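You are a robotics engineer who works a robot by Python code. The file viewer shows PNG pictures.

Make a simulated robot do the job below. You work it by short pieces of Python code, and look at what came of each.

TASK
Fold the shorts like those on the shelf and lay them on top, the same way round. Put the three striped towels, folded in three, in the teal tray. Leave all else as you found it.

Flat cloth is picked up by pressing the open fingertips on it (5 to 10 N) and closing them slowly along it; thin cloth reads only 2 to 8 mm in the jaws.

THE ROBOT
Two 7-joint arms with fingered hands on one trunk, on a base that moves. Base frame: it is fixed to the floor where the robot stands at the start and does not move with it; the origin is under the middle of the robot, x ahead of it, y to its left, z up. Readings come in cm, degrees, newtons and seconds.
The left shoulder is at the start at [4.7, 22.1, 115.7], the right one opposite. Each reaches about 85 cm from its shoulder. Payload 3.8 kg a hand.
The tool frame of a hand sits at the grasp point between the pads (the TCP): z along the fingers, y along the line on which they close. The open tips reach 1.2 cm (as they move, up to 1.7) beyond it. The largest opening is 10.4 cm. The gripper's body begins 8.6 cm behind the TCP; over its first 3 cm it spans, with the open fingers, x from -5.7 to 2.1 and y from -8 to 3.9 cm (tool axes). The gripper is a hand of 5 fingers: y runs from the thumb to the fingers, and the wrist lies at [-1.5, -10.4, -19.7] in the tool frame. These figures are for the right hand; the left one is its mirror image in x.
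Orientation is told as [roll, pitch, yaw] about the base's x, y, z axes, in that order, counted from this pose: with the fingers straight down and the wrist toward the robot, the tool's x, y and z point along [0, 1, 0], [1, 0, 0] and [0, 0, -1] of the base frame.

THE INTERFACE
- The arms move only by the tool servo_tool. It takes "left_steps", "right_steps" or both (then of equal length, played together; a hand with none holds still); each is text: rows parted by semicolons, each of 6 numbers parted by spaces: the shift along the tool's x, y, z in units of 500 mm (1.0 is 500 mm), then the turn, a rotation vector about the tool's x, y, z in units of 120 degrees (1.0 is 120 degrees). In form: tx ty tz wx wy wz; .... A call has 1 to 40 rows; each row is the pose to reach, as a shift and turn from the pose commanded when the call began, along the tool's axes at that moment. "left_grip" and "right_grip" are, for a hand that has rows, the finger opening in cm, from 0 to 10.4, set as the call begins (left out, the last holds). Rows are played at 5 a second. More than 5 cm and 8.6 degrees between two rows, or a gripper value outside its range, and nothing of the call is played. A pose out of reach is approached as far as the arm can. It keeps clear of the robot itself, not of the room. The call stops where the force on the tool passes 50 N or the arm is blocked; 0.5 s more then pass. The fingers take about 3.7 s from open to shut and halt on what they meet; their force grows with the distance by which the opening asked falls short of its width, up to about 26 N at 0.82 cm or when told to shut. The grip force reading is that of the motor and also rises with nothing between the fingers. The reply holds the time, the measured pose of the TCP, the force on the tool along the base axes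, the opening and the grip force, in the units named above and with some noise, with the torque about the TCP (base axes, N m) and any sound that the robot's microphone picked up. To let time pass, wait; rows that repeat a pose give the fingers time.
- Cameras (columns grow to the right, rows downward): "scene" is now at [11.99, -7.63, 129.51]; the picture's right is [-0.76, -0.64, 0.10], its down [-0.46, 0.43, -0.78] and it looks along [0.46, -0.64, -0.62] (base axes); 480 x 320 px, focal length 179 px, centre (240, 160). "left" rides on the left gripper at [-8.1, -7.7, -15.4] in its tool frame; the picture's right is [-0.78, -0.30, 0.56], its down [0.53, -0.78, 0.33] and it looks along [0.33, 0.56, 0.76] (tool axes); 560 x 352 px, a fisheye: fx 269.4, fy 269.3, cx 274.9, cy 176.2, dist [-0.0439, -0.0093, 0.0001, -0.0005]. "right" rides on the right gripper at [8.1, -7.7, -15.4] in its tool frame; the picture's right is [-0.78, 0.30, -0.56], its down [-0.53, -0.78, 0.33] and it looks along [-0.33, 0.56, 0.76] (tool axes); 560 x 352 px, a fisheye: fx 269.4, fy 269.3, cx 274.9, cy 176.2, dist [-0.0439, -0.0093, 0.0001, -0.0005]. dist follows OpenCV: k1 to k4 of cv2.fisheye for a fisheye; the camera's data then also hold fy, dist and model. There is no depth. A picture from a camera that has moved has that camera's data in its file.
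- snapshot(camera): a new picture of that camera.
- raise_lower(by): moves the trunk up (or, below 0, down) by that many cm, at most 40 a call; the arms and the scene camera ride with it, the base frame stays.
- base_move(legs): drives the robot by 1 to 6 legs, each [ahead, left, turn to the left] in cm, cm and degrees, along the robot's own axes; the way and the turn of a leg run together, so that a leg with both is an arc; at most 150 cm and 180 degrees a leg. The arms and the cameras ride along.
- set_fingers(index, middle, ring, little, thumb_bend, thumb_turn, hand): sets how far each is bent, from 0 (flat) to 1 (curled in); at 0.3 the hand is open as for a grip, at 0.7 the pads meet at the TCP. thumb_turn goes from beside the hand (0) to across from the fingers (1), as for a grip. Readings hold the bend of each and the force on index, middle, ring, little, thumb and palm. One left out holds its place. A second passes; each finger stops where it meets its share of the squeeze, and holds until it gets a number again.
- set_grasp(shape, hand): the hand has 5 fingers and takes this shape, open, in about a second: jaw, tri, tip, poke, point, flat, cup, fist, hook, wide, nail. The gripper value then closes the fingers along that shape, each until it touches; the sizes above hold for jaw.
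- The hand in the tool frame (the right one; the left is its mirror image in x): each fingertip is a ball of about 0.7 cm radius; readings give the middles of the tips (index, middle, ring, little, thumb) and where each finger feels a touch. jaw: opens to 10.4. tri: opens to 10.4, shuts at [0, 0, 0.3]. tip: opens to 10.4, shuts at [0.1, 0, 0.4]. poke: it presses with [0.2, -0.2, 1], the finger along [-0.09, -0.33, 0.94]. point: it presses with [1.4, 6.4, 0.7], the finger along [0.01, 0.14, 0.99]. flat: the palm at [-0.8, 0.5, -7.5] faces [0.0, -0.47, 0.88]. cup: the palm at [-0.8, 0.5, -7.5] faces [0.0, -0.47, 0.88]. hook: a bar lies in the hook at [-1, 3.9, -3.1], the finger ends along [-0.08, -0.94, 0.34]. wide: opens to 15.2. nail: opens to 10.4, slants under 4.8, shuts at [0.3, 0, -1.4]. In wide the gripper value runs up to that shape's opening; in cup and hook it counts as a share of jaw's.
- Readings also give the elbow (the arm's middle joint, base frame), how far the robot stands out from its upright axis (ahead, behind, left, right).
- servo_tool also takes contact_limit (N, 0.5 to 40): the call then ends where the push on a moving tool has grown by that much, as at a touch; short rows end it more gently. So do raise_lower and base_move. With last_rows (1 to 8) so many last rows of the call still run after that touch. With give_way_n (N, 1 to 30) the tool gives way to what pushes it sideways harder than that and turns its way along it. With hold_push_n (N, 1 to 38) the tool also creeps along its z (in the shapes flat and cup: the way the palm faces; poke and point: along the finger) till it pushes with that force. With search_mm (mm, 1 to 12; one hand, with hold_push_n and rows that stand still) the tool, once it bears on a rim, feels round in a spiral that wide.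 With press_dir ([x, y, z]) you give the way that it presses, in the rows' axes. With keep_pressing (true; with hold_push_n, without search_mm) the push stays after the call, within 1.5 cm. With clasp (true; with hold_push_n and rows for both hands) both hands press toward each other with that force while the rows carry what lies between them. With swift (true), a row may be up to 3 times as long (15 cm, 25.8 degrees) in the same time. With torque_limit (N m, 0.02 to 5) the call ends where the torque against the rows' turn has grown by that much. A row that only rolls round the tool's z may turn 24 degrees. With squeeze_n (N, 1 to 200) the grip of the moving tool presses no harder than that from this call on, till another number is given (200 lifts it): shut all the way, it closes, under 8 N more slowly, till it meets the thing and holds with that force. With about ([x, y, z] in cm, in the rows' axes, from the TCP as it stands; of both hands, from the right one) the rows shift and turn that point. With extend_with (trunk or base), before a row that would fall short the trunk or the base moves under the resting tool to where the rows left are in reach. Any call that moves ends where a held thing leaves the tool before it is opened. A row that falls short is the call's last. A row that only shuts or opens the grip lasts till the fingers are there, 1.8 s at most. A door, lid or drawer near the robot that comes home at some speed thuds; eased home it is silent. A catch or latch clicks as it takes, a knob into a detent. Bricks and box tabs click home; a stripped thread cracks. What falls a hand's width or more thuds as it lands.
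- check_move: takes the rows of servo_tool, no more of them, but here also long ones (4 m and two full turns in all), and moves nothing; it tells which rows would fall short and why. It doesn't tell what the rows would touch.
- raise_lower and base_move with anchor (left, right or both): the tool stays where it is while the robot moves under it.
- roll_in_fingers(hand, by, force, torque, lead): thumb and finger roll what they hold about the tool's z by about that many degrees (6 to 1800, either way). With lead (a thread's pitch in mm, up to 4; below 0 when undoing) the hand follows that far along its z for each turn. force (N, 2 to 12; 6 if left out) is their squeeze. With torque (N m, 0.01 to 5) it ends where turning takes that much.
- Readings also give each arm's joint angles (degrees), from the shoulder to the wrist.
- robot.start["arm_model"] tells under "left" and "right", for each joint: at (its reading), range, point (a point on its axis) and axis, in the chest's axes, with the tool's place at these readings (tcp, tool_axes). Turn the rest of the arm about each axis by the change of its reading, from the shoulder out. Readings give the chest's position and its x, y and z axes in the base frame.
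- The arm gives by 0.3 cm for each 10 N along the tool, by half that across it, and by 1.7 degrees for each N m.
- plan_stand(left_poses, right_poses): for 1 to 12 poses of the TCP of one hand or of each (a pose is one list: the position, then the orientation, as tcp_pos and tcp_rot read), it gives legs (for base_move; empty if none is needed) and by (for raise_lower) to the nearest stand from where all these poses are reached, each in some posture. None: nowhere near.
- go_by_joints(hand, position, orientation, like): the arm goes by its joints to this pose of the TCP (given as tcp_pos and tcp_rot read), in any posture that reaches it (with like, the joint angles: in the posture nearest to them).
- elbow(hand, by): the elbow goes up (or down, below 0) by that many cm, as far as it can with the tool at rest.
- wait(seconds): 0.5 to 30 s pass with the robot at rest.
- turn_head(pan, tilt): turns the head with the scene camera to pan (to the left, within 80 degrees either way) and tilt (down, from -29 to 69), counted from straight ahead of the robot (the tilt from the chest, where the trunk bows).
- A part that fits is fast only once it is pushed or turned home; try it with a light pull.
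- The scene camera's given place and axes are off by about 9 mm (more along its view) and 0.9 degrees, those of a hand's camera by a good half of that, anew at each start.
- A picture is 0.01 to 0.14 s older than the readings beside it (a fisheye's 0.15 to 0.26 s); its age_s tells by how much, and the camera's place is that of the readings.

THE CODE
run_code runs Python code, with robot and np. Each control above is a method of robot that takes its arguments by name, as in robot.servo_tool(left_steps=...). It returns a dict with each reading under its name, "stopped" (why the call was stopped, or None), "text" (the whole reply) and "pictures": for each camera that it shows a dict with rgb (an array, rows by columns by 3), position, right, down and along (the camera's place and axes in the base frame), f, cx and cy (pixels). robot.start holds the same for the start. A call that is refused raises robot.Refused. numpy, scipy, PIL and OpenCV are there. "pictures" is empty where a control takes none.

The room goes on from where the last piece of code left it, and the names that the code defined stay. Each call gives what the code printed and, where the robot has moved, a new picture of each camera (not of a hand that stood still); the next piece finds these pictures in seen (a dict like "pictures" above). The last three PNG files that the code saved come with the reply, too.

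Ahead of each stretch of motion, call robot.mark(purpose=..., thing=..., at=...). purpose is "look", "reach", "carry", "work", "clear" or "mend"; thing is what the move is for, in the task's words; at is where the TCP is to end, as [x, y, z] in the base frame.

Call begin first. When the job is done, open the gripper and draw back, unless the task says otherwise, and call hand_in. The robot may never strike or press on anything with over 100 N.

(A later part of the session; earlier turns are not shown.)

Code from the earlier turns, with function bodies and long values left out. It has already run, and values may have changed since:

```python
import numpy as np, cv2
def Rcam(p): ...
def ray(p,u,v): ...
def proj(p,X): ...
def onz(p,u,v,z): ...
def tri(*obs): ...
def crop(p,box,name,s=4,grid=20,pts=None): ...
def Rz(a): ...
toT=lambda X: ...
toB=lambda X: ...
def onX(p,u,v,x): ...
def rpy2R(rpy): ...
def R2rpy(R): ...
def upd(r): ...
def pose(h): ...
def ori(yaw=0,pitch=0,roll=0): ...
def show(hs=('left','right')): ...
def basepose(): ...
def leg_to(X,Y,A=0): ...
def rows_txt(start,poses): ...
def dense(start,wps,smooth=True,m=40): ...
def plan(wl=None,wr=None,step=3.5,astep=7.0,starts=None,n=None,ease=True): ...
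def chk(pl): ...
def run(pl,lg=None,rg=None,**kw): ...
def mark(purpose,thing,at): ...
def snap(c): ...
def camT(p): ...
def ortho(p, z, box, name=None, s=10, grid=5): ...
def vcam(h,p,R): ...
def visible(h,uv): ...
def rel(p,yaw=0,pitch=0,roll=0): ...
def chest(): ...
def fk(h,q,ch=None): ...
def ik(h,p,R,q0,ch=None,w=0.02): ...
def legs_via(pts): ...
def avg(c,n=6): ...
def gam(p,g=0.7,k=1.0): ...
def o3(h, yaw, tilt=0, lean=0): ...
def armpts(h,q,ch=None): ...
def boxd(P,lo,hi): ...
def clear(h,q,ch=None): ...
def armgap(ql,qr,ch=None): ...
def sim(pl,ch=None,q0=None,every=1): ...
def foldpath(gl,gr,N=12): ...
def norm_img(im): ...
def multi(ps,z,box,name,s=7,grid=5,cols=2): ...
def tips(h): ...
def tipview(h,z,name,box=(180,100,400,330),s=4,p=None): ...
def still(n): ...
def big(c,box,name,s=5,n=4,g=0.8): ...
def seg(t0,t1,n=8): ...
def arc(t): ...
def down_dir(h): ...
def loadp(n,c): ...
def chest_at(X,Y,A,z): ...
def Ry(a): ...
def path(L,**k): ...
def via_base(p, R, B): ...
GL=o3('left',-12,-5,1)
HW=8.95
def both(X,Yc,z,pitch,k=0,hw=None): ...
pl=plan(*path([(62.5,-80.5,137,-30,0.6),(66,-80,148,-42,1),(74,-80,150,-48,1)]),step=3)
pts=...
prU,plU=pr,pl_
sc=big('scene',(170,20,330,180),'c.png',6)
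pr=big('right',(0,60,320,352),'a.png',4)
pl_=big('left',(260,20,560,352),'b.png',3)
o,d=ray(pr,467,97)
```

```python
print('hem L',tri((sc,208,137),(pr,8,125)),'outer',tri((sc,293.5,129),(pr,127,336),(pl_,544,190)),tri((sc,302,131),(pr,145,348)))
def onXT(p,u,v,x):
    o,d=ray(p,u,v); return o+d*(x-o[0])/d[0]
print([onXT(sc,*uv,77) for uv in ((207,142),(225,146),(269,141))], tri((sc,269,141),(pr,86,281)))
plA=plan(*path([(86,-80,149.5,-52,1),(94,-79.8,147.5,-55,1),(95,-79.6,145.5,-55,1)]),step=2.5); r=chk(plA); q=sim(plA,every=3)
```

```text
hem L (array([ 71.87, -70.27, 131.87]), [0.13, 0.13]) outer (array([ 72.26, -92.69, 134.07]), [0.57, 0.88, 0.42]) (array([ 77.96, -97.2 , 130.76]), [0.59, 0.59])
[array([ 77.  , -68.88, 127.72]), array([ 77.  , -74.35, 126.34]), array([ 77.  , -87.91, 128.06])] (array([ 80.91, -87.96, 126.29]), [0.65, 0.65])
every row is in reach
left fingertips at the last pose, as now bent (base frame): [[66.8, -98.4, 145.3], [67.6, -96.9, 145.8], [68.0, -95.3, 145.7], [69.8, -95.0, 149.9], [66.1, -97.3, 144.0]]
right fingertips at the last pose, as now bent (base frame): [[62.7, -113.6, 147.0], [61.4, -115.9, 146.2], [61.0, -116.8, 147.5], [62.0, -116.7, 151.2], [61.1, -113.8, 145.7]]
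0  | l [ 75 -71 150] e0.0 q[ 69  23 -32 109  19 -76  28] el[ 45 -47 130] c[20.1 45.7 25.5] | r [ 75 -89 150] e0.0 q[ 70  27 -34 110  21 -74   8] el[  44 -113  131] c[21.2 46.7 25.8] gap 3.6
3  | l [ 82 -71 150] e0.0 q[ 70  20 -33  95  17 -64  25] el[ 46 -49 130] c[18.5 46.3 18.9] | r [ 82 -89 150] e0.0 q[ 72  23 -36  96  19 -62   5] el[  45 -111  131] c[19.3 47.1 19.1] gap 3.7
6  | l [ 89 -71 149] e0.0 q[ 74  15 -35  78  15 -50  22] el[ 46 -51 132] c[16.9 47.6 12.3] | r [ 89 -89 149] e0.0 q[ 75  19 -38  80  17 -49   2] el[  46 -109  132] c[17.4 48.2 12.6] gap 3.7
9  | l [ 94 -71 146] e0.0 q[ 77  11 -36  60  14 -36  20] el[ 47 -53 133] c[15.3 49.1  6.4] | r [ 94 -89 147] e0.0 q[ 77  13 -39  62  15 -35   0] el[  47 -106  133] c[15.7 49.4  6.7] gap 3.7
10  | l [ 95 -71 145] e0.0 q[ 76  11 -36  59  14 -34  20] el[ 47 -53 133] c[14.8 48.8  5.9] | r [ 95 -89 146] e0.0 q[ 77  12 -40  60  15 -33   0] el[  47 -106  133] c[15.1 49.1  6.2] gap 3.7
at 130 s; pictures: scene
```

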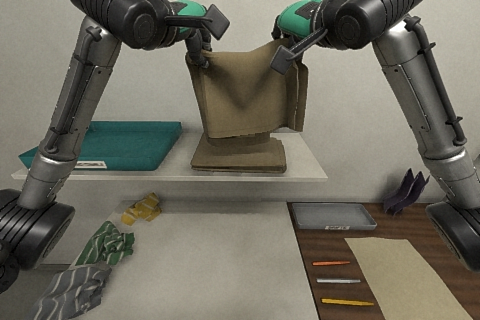

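```python
plA=plan(*path([(86,-79.8,150.3,-52,1),(92,-79.6,149.8,-55,1),(93,-79.6,147.5,-55,1),(91,-79.3,143.5,-55,1),(87,-77.4,138.5,-56,0.9),(84.5,-76.5,135.7,-56,0.8)]),step=2.0); r=chk(plA)
mark('carry','the shorts',[84.5,-85.5,135.7])
r=run(plA); show()
sc=big('scene',(170,60,330,190),'c.png',7); pr=big('right',(0,0,340,352),'a.png',3); pl_=big('left',(220,0,560,352),'b.png',3)
```

```text
every row is in reach
left fingertips at the last pose, as now bent (base frame): [[57.9, -92.1, 135.5], [58.6, -90.6, 136.0], [59.0, -89.0, 135.9], [60.8, -88.7, 140.2], [57.2, -91.0, 134.2]]
right fingertips at the last pose, as now bent (base frame): [[53.8, -107.4, 137.3], [52.5, -109.5, 136.3], [52.1, -110.6, 137.5], [53.0, -110.7, 141.2], [52.2, -107.4, 136.0]]
t 134.1 stopped None
left [ 84.42 -67.6  135.64] [ 12.2 -55.5 -20.9] F [ 0.74 -1.23  0.3 ] open 0.36 gf 25.8 ff [0.0, 0.0, 0.0, 0.0, 0.1, 0.0] elb [ 39.97 -46.01 120.8 ] q [47.3, 24.8, -30.8, 99.1, 3.1, -41.8, 29.4]
right [ 84.49 -85.48 135.91] [-40.7 -49.4  43.2] F [0.15 0.48 0.2 ] open 0.99 gf 25.7 ff [0.1, 0.0, 0.1, 0.0, 0.0, 0.1] elb [  41.61 -108.57  121.21] q [50.5, 18.2, -36.1, 96.6, -4.8, -44.6, 16.2]
at 134 s; pictures: scene, right, left, c.png, a.png, b.png
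```

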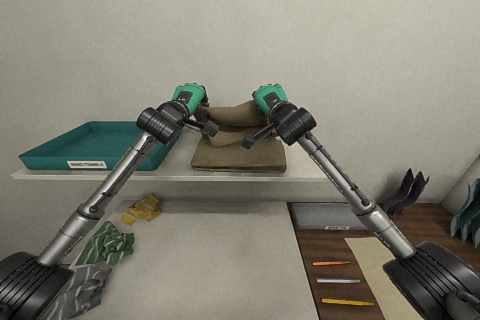

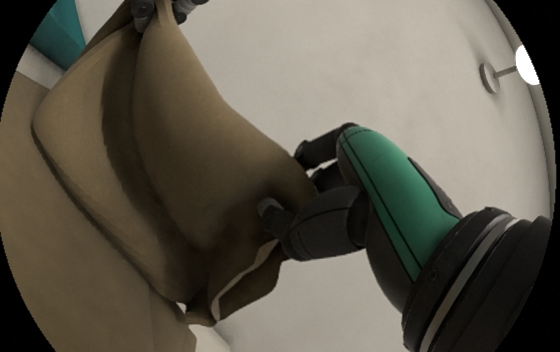

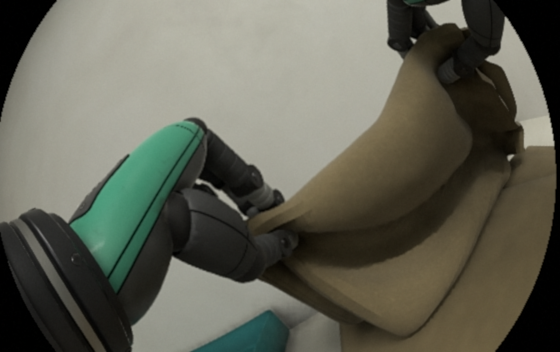

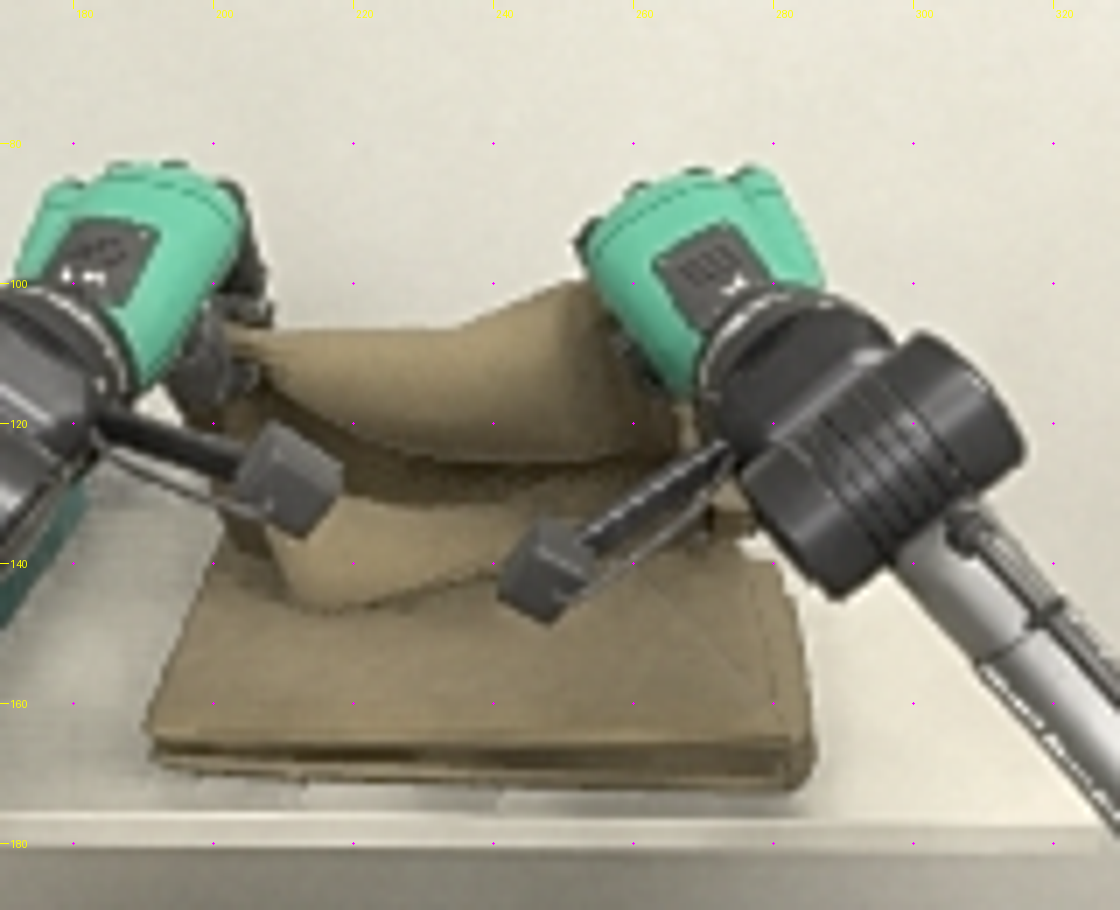

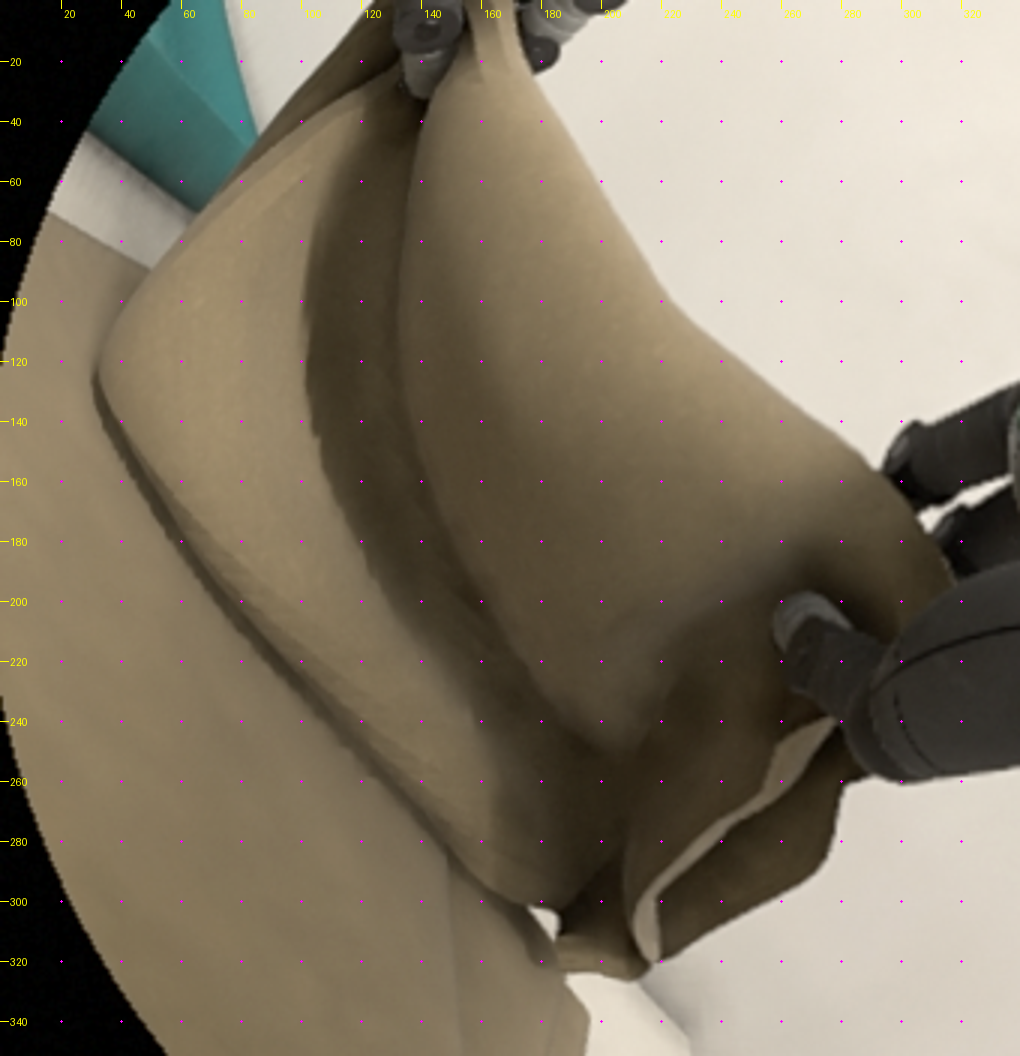

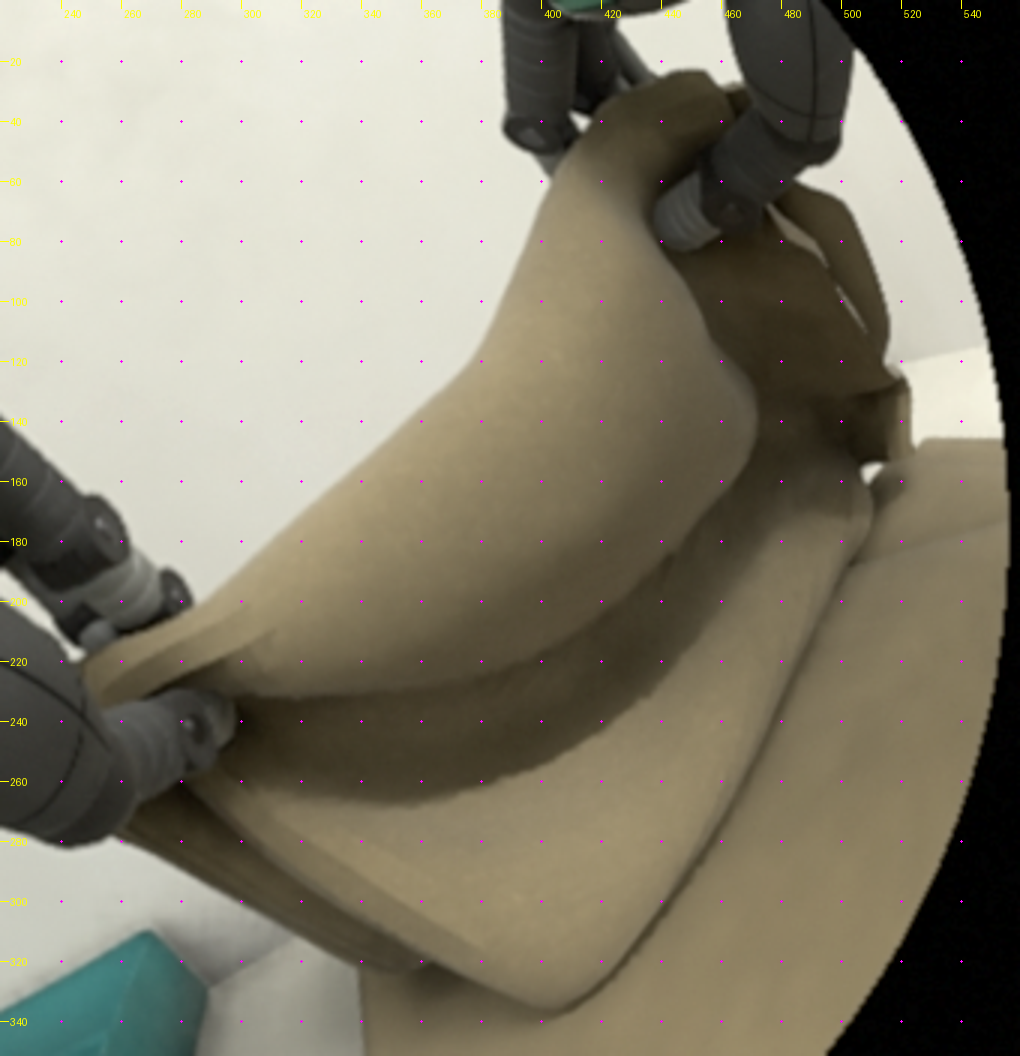

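```python
for uv in [(32,125),(80,210),(148,285),(175,301),(186,322),(212,325),(196,340)]: print(uv,onz(pr,*uv,123.4),onz(pr,*uv,122.2))
for uv in [(404,337),(460,272),(503,188),(510,165),(523,152),(340,320),(360,323)]: print(uv,onz(pl_,*uv,123.4))
for uv in [(215,146.5),(240,142),(203,138),(272,136)]: print(uv,onz(sc,*uv,123.4))
print(tri((pr,32,125),(sc,213,146),(pl_,404,337)))
print(tri((pr,214,323),(pl_,522,135)), tri((pr,216,319),(pl_,515,125)))
```

```text
(32, 125) [ 82.96 -69.05 123.4 ] [ 84.81 -67.78 122.2 ]
(80, 210) [ 85.45 -76.72 123.4 ] [ 87.58 -76.31 122.2 ]
(148, 285) [ 88.93 -85.21 123.4 ] [ 91.44 -85.74 122.2 ]
(175, 301) [ 91.85 -88.74 123.4 ] [ 94.68 -89.66 122.2 ]
(186, 322) [ 90.34 -90.8  123.4 ] [ 93.01 -91.94 122.2 ]
(212, 325) [ 95.95 -95.3  123.4 ] [ 99.24 -96.95 122.2 ]
(196, 340) [ 89.01 -92.51 123.4 ] [ 91.54 -93.84 122.2 ]
(404, 337) [ 81.25 -70.05 123.4 ]
(460, 272) [ 83.1  -76.19 123.4 ]
(503, 188) [ 86.78 -85.36 123.4 ]
(510, 165) [ 88.38 -88.73 123.4 ]
(523, 152) [ 87.45 -90.85 123.4 ]
(340, 320) [ 89.52 -64.85 123.4 ]
(360, 323) [ 86.8  -66.91 123.4 ]
(215, 146.5) [ 82.26 -70.41 123.4 ]
(240, 142) [ 85.73 -79.04 123.4 ]
(203, 138) [ 89.12 -65.07 123.4 ]
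(272, 136) [ 90.91 -91.4  123.4 ]
(array([ 80.86, -70.14, 124.3 ]), [0.42, 0.17, 0.42])
(array([ 83.65, -88.82, 127.51]), [0.67, 0.67]) (array([ 84.67, -89.3 , 127.86]), [0.27, 0.27])
at 134 s; pictures: none, as the robot has not moved
```

```python
def both(X,Yc,z,pitch,k=0,adv=0,hw=None):
    hw=hw or HW
    return (np.array([X+adv/2,Yc+hw,z-0.15]),Ry(pitch)@GL),(np.array([X-adv/2,Yc-hw,z+0.15]),Ry(pitch)@o3('right',12+18*k,-5+14*k,1.5))
plA=plan(*path([(88,-77,142,-58,1.1,0.5),(91,-77,149.5,-62,1.4,1),(95.5,-77,150,-64,1.5,1.5)]),step=2.2); r=chk(plA); q=sim(plA,every=4)
mark('mend','the shorts',[95,-86,150])
r=run(plA); show()
sc=big('scene',(180,40,320,180),'c.png',7); pr=big('right',(0,0,340,352),'a.png',3); pl_=big('left',(220,0,560,352),'b.png',3)
```

```text
every row is in reach
left fingertips at the last pose, as now bent (base frame): [[69.0, -96.4, 149.7], [69.6, -94.9, 150.2], [70.1, -93.3, 150.1], [71.3, -92.8, 154.5], [68.5, -95.4, 148.2]]
right fingertips at the last pose, as now bent (base frame): [[63.2, -110.7, 151.3], [62.0, -113.1, 150.9], [61.4, -113.7, 152.3], [61.8, -112.7, 156.0], [61.8, -111.2, 149.9]]
0  | l [ 85 -68 137] e0.0 q[ 49  24 -31  98   4 -42  29] el[ 41 -46 121] c[13.5 37.8 16. ] | r [ 85 -86 137] e0.0 q[ 52  18 -36  95  -4 -44  15] el[  42 -109  122] c[12.1 38.  16.2] gap 3.4
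4  | l [ 89 -68 144] e0.0 q[ 62  20 -33  85   9 -40  25] el[ 44 -48 126] c[14.  42.5 12.1] | r [ 88 -86 144] e0.0 q[ 64  17 -39  85   1 -41   8] el[  45 -108  127] c[14.  43.2 13. ] gap 4.2
8  | l [ 93 -68 150] e0.0 q[ 74  15 -34  68  12 -32  21] el[ 46 -51 132] c[15.2 47.7  8. ] | r [ 92 -86 150] e0.0 q[ 75  13 -42  70   2 -33   2] el[  47 -106  132] c[15.5 48.1  9.6] gap 5.1
10  | l [ 96 -68 150] e0.0 q[ 79  12 -35  55  13 -24  19] el[ 47 -53 134] c[15.6 50.   5.1] | r [ 95 -86 150] e0.0 q[ 78  10 -42  60   0 -26   2] el[  47 -104  134] c[15.5 49.6  7. ] gap 5.3
t 137.6 stopped None
left [ 96.4  -68.01 149.69] [ 18.5 -62.3 -26.5] F [ 0.93 -1.48  0.  ] open 0.32 gf 25.7 ff [0.0, 0.0, 0.1, 0.0, 0.1, 0.0] elb [ 47.23 -52.7  134.11] q [78.9, 11.7, -35.7, 54.5, 13.5, -23.9, 18.4]
right [ 94.84 -85.98 150.07] [-69.3 -44.5  63.4] F [-0.14  1.01 -1.  ] open 0.97 gf 25.8 ff [0.1, 0.0, 0.0, 0.1, 0.0, 0.0] elb [  47.26 -104.07  133.61] q [78.2, 9.7, -41.4, 59.7, 0.9, -26.0, -0.1]
at 140 s; pictures: scene, right, left, c.png, a.png, b.png
```

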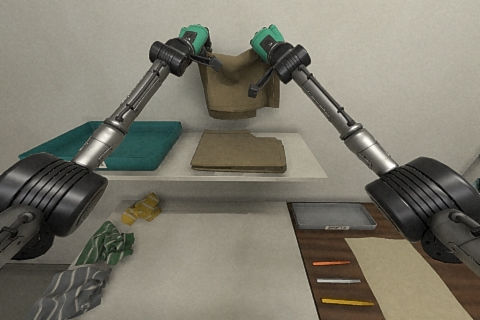

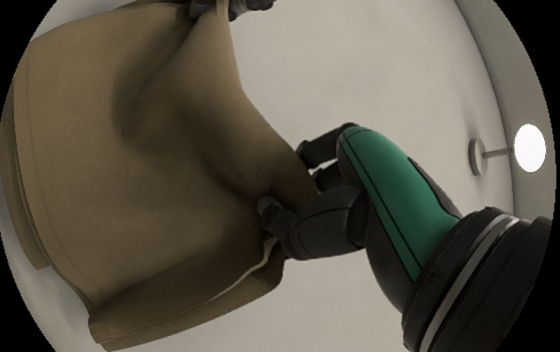

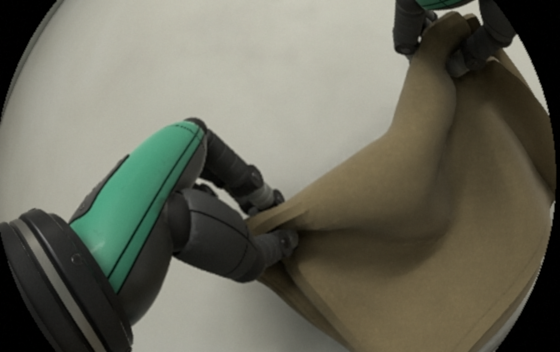

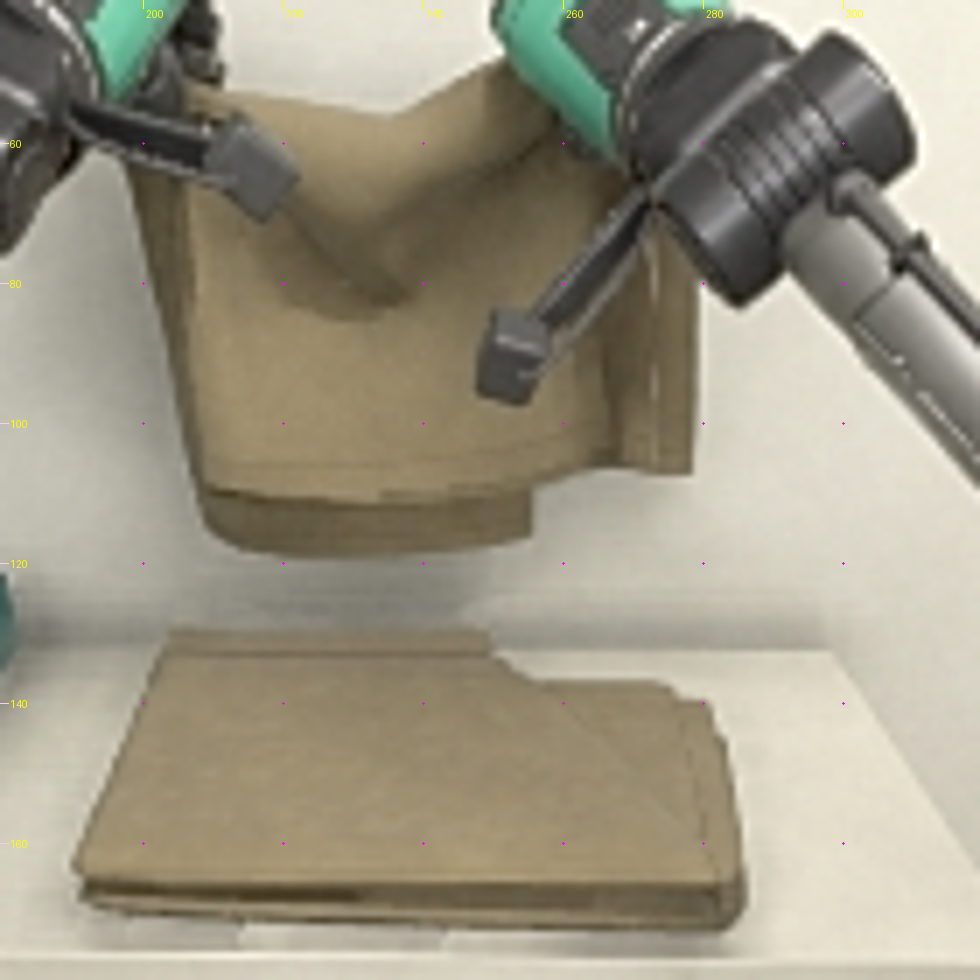

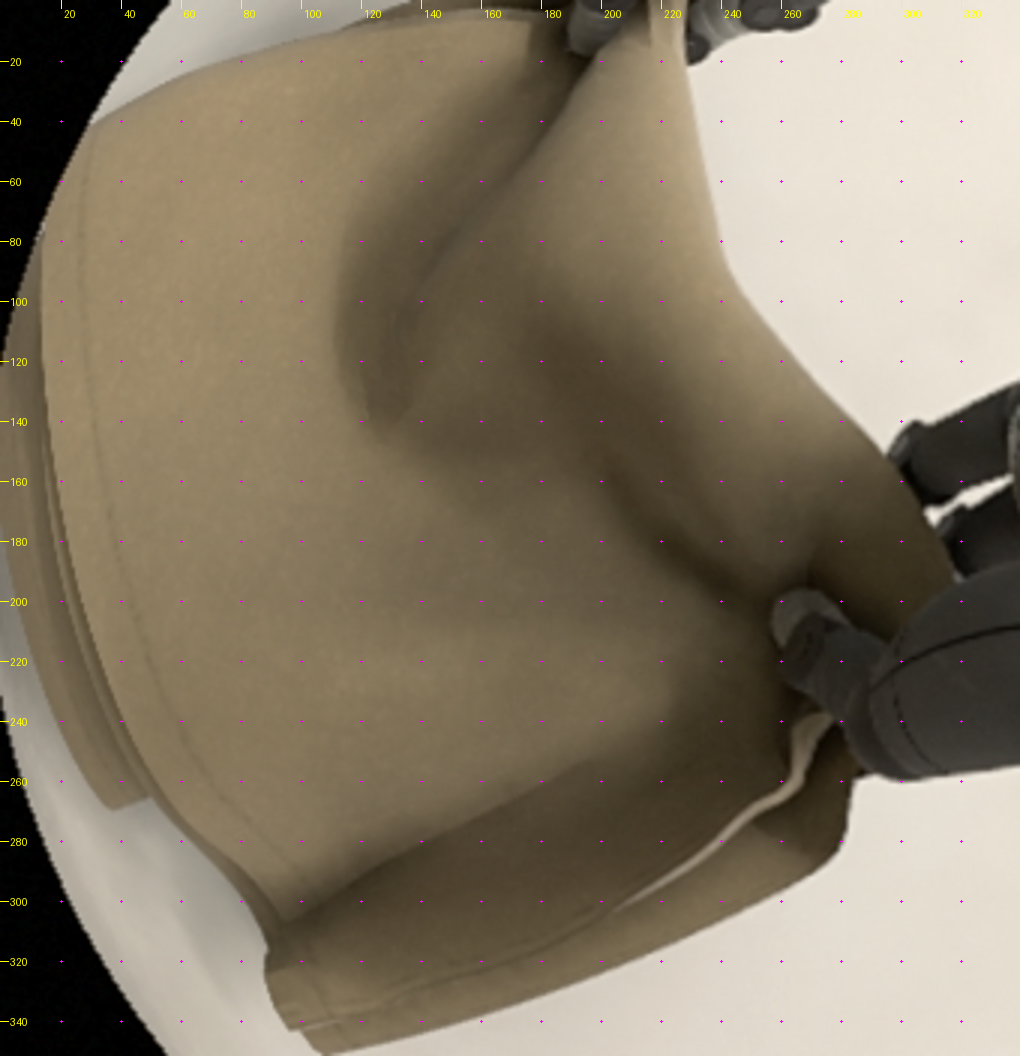

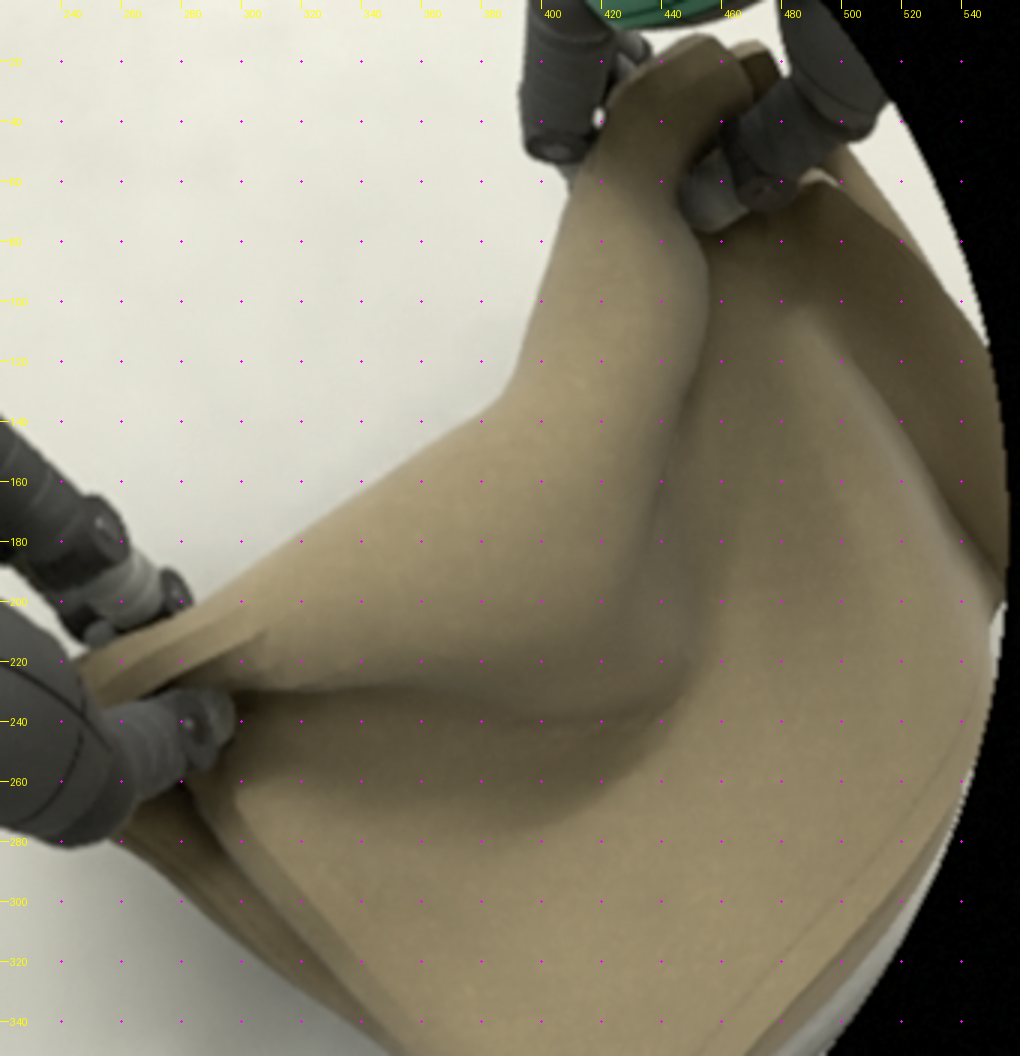

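```python
print('outer up',tri((sc,272.5,107),(pr,97,343)),'outer low',tri((sc,278.5,107),(pr,107,351)),'waist R',tri((sc,255.5,116),(pr,37,269)))
for x in (95,98,101): print(x,[onXT(sc,*uv,x) for uv in ((208.5,108.5),(235,111),(209,115),(232,119))])
print(tips('left'),tips('right'))
```

```text
outer up (array([ 98.51, -91.87, 132.4 ]), [0.02, 0.02]) outer low (array([102.28, -94.96, 131.2 ]), [0.15, 0.15]) waist R (array([102.25, -85.17, 127.48]), [0.47, 0.47])
95 [array([ 95.  , -67.14, 132.81]), array([ 95.  , -77.12, 131.86]), array([ 95.  , -67.09, 130.31]), array([ 95.  , -75.9 , 128.72])]
98 [array([ 98.  , -66.61, 131.94]), array([ 98.  , -77.04, 130.95]), array([ 98.  , -66.56, 129.33]), array([ 98.  , -75.77, 127.67])]
101 [array([101.  , -66.08, 131.08]), array([101.  , -76.95, 130.04]), array([101.  , -66.04, 128.35]), array([101.  , -75.63, 126.62])]
[[ 96.77 -68.7  149.58]
 [ 96.9  -67.12 150.11]
 [ 96.72 -65.37 150.05]
 [ 97.77 -64.55 154.53]
 [ 95.85 -67.89 148.2 ]] [[ 95.86 -84.15 151.4 ]
 [ 95.51 -86.8  150.81]
 [ 95.12 -87.53 152.31]
 [ 95.14 -86.42 156.04]
 [ 94.68 -84.95 149.89]]
at 140 s; pictures: none, as the robot has not moved
```

```python
plA=plan(*path([(95.3,-75.8,146.5,-64,1.5,1.5),(95,-75.6,143.3,-64,1.5,1.5),(93.6,-75.6,141.3,-64,1.5,1.5),(88.5,-75.6,137.3,-63,1.3,1.0),(82.5,-75.6,132.7,-61,0.9,0.5),(77.5,-75.7,128.8,-59,0.5,0.2),(75.3,-75.8,127.2,-58,0.3,0)]),step=1.6); r=chk(plA); q=sim(plA,every=5)
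mark('carry','the shorts',[75.3,-84.8,127.2])
r=run(plA); show()
sc=big('scene',(180,90,320,190),'c.png',8); pr=big('right',(0,0,400,352),'a.png',3); pl_=big('left',(180,0,560,352),'b.png',3)
```

```text
every row is in reach
left fingertips at the last pose, as now bent (base frame): [[49.4, -88.4, 127.0], [50.1, -87.1, 127.5], [50.5, -85.3, 127.5], [52.2, -85.1, 131.8], [48.7, -87.4, 125.7]]
right fingertips at the last pose, as now bent (base frame): [[45.3, -103.8, 129.0], [44.1, -105.8, 127.4], [43.6, -107.0, 128.5], [44.3, -107.8, 132.2], [43.8, -103.5, 127.6]]
0  | l [ 96 -68 149] e0.0 q[ 78  12 -35  56  13 -24  19] el[ 47 -52 133] c[15.1 49.5  5. ] | r [ 95 -86 149] e0.0 q[ 77   9 -41  60  -1 -26   1] el[  47 -104  133] c[14.9 49.   6.9] gap 5.4
5  | l [ 95 -67 142] e0.0 q[ 64  15 -31  67   5 -22  22] el[ 45 -51 127] c[11.6 43.1  6.6] | r [ 93 -85 142] e0.0 q[ 64   9 -37  69 -14 -25   6] el[  46 -104  127] c[11.4 42.7  8.5] gap 5.3
10  | l [ 89 -67 137] e0.0 q[ 49  19 -27  88   0 -29  25] el[ 41 -49 121] c[10.5 37.1 12.7] | r [ 88 -85 137] e0.0 q[ 51  12 -35  88 -16 -33   9] el[  42 -106  121] c[ 8.4 37.1 14. ] gap 4.5
15  | l [ 82 -67 132] e0.0 q[ 35  23 -24 105  -4 -34  27] el[ 36 -47 116] c[ 9.4 33.6 18.9] | r [ 82 -85 132] e0.0 q[ 38  14 -32 103 -17 -39  14] el[  38 -106  116] c[ 7.7 33.  19.6] gap 3.4
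20  | l [ 76 -67 127] e0.0 q[ 21  25 -22 118  -9 -37  29] el[ 30 -46 113] c[ 5.7 32.4 25.1] | r [ 76 -85 128] e0.0 q[ 23  13 -28 115 -19 -41  20] el[  32 -107  112] c[ 6.1 30.7 25.3] gap 2.9
21  | l [ 75 -67 127] e0.0 q[ 19  25 -22 119  -9 -37  29] el[ 30 -46 113] c[ 5.3 32.4 25.7] | r [ 75 -85 127] e0.0 q[ 22  13 -28 116 -19 -41  21] el[  31 -106  112] c[ 5.7 30.7 25.8] gap 2.9
t 145.1 stopped None
left [ 75.15 -66.92 127.2 ] [ 13.7 -57.2 -22.3] F [ 1.75 -0.77  0.9 ] open 0.32 gf 26.4 ff [0.0, 0.0, 0.1, 0.0, 0.0, 0.0] elb [ 29.73 -45.19 113.11] q [19.2, 25.9, -22.6, 119.7, -10.0, -37.5, 30.8]
right [ 75.29 -84.55 127.29] [-25.7 -55.5  31.5] F [ 0.66 -0.09  0.3 ] open 0.97 gf 26.1 ff [0.0, 0.1, 0.1, 0.0, 0.1, 0.1] elb [  31.45 -106.67  111.79] q [21.9, 13.8, -28.9, 116.1, -20.5, -41.5, 22.7]
at 145 s; pictures: scene, right, left, c.png, a.png, b.png
```

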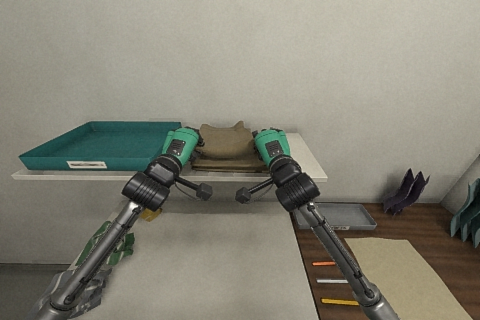

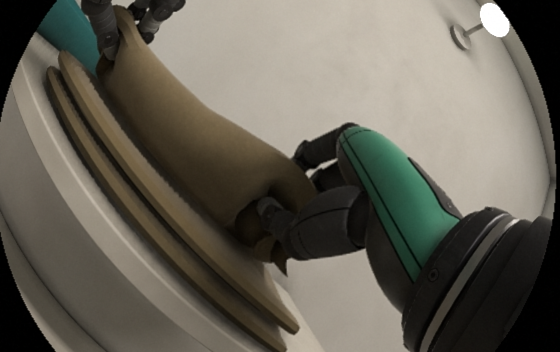

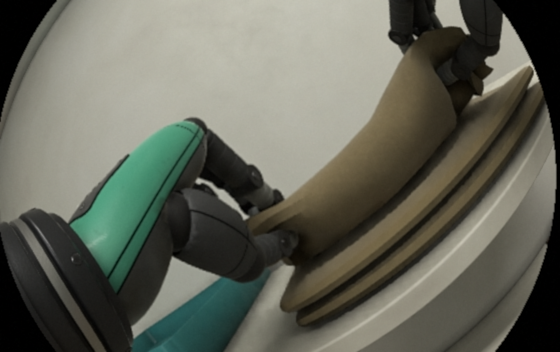

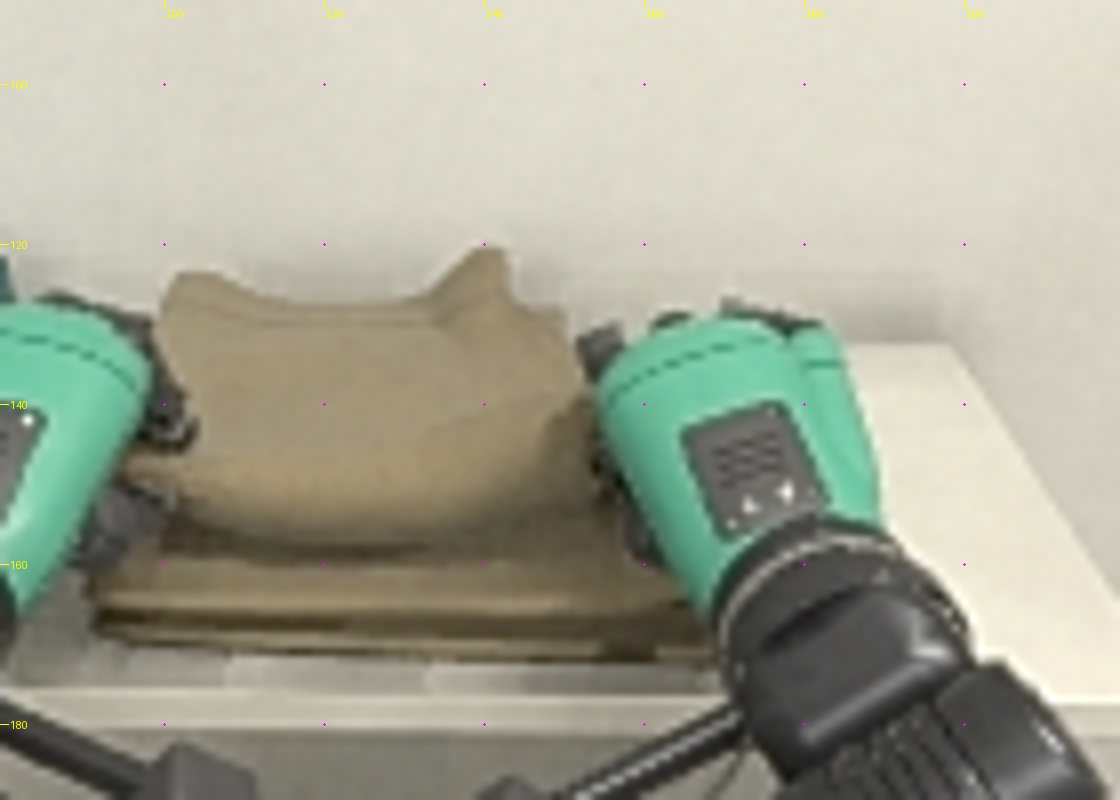

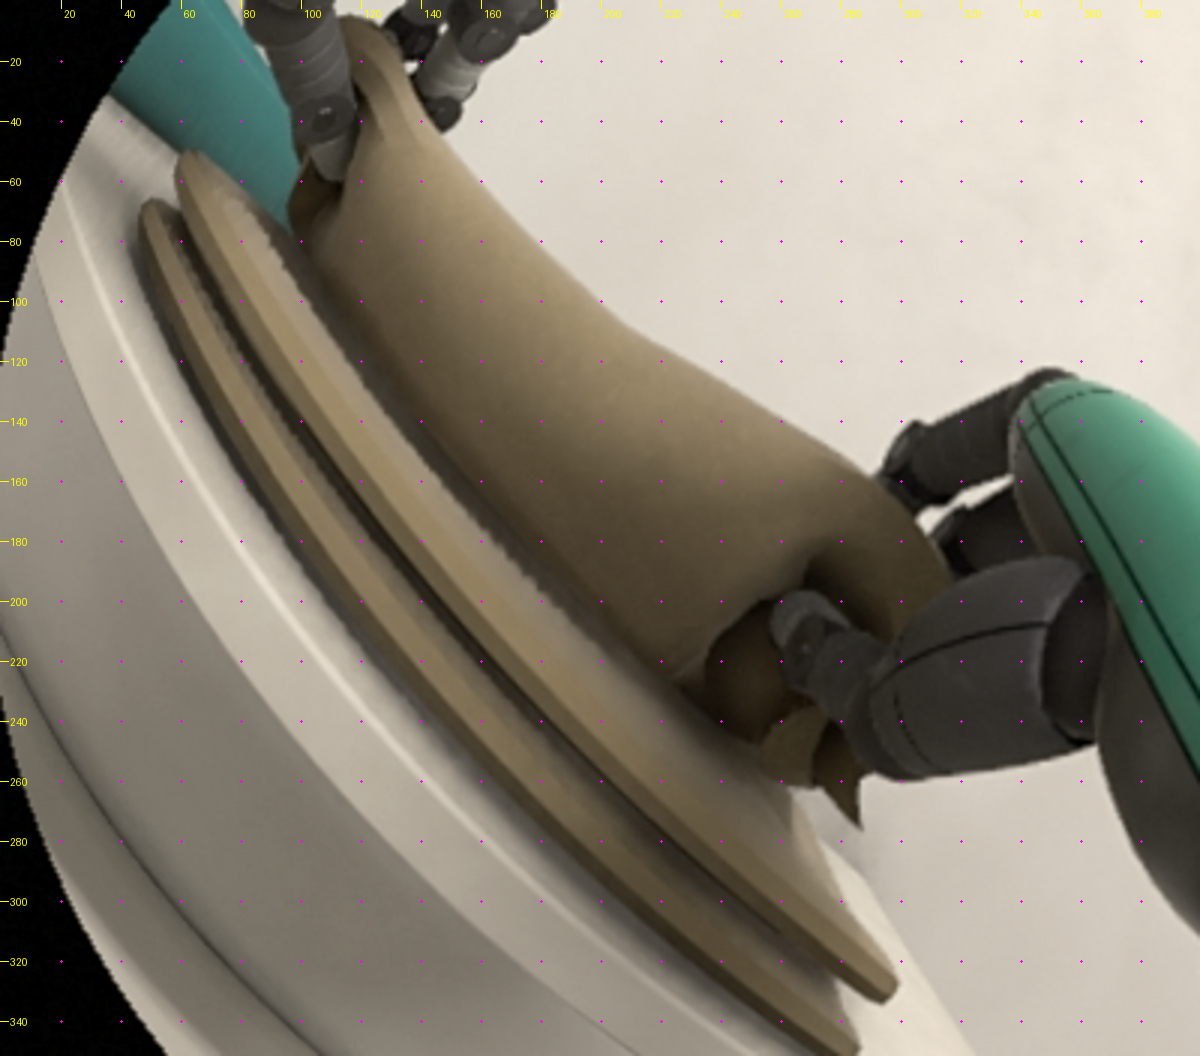

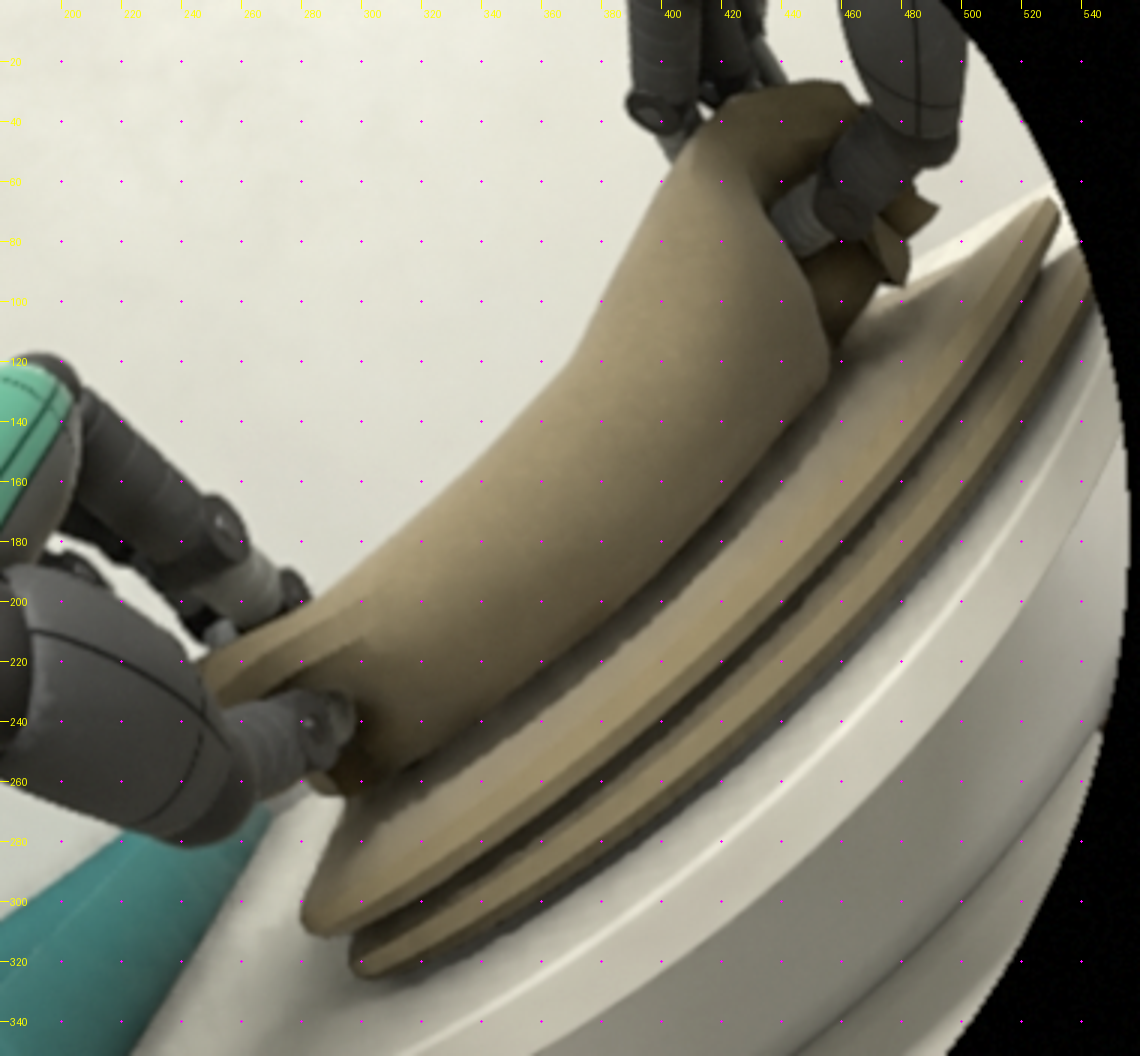

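```python
plA=plan(*path([(73.7,-76.0,126.9,-58,0,0,9.1)]),step=0.8,astep=3)
mark('carry','the shorts',[73.7,-85.1,126.9])
r=run(plA); show()
mark('clear','the shorts',[61,-92,128])
r=upd(robot.servo_tool(left_steps=still(4),right_steps=still(4),left_grip=3.6,right_grip=4.0)); show()
plA=plan(*path([(69.5,-76,127.0,-58,0,0,9.6),(63,-76,127.5,-56,0,0,12),(61,-76,128,-52,0,0,18)]),step=1.6)
r=run(plA); show()
sc=big('scene',(180,100,320,190),'c.png',9,n=8); pr=big('right',(0,0,400,352),'a.png',3); pl_=big('left',(180,0,560,352),'b.png',3)
```

```text
t 146.4 stopped None
left [ 73.68 -66.88 126.68] [ 13.2 -56.8 -21.5] F [ 1.51 -1.91  1.2 ] open 0.32 gf 26.4 ff [0.1, 0.0, 0.0, 0.0, 0.0, 0.0] elb [ 28.53 -45.07 112.61] q [16.4, 26.0, -22.1, 122.7, -11.2, -38.8, 31.0]
right [ 73.75 -85.09 126.99] [-14.2 -57.5  22.6] F [ 0.9   1.68 -0.2 ] open 0.97 gf 25.7 ff [0.1, 0.0, 0.1, 0.1, 0.0, 0.0] elb [  29.69 -107.07  111.11] q [18.0, 14.4, -27.0, 119.7, -19.7, -40.8, 27.4]
t 148.1 stopped None
left [ 73.62 -66.87 126.69] [ 13.3 -56.8 -21.6] F [ 1.15 -0.87  0.9 ] open 3.71 gf 0.1 ff [0.1, 0.0, 0.1, 0.0, 0.0, 0.0] elb [ 28.53 -45.07 112.61] q [16.4, 26.0, -22.1, 122.7, -11.3, -38.9, 31.0]
right [ 73.67 -85.14 127.03] [-14.  -57.5  22.4] F [0.22 0.29 0.2 ] open 4.0 gf 0.0 ff [0.0, 0.0, 0.1, 0.0, 0.1, 0.0] elb [  29.68 -107.07  111.  ] q [18.0, 14.3, -27.0, 119.8, -19.7, -40.9, 27.4]
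t 150.3 stopped None
left [ 63.82 -64.12 127.33] [ 13.1 -55.4 -22. ] F [ 0.83 -0.88  1.2 ] open 3.69 gf 0.1 ff [0.0, 0.0, 0.0, 0.0, 0.0, 0.0] elb [ 20.45 -40.32 113.2 ] q [-1.7, 35.8, -12.6, 143.8, -8.6, -43.4, 33.1]
right [ 62.98 -88.71 127.68] [-12.1 -55.3  21.2] F [0.03 0.54 0.2 ] open 3.98 gf 0.0 ff [0.1, 0.0, 0.0, 0.0, 0.0, 0.0] elb [  21.94 -111.65  110.19] q [1.9, 23.3, -22.5, 143.8, -16.2, -49.3, 25.9]
at 150 s; pictures: scene, right, left, c.png, a.png, b.png
```

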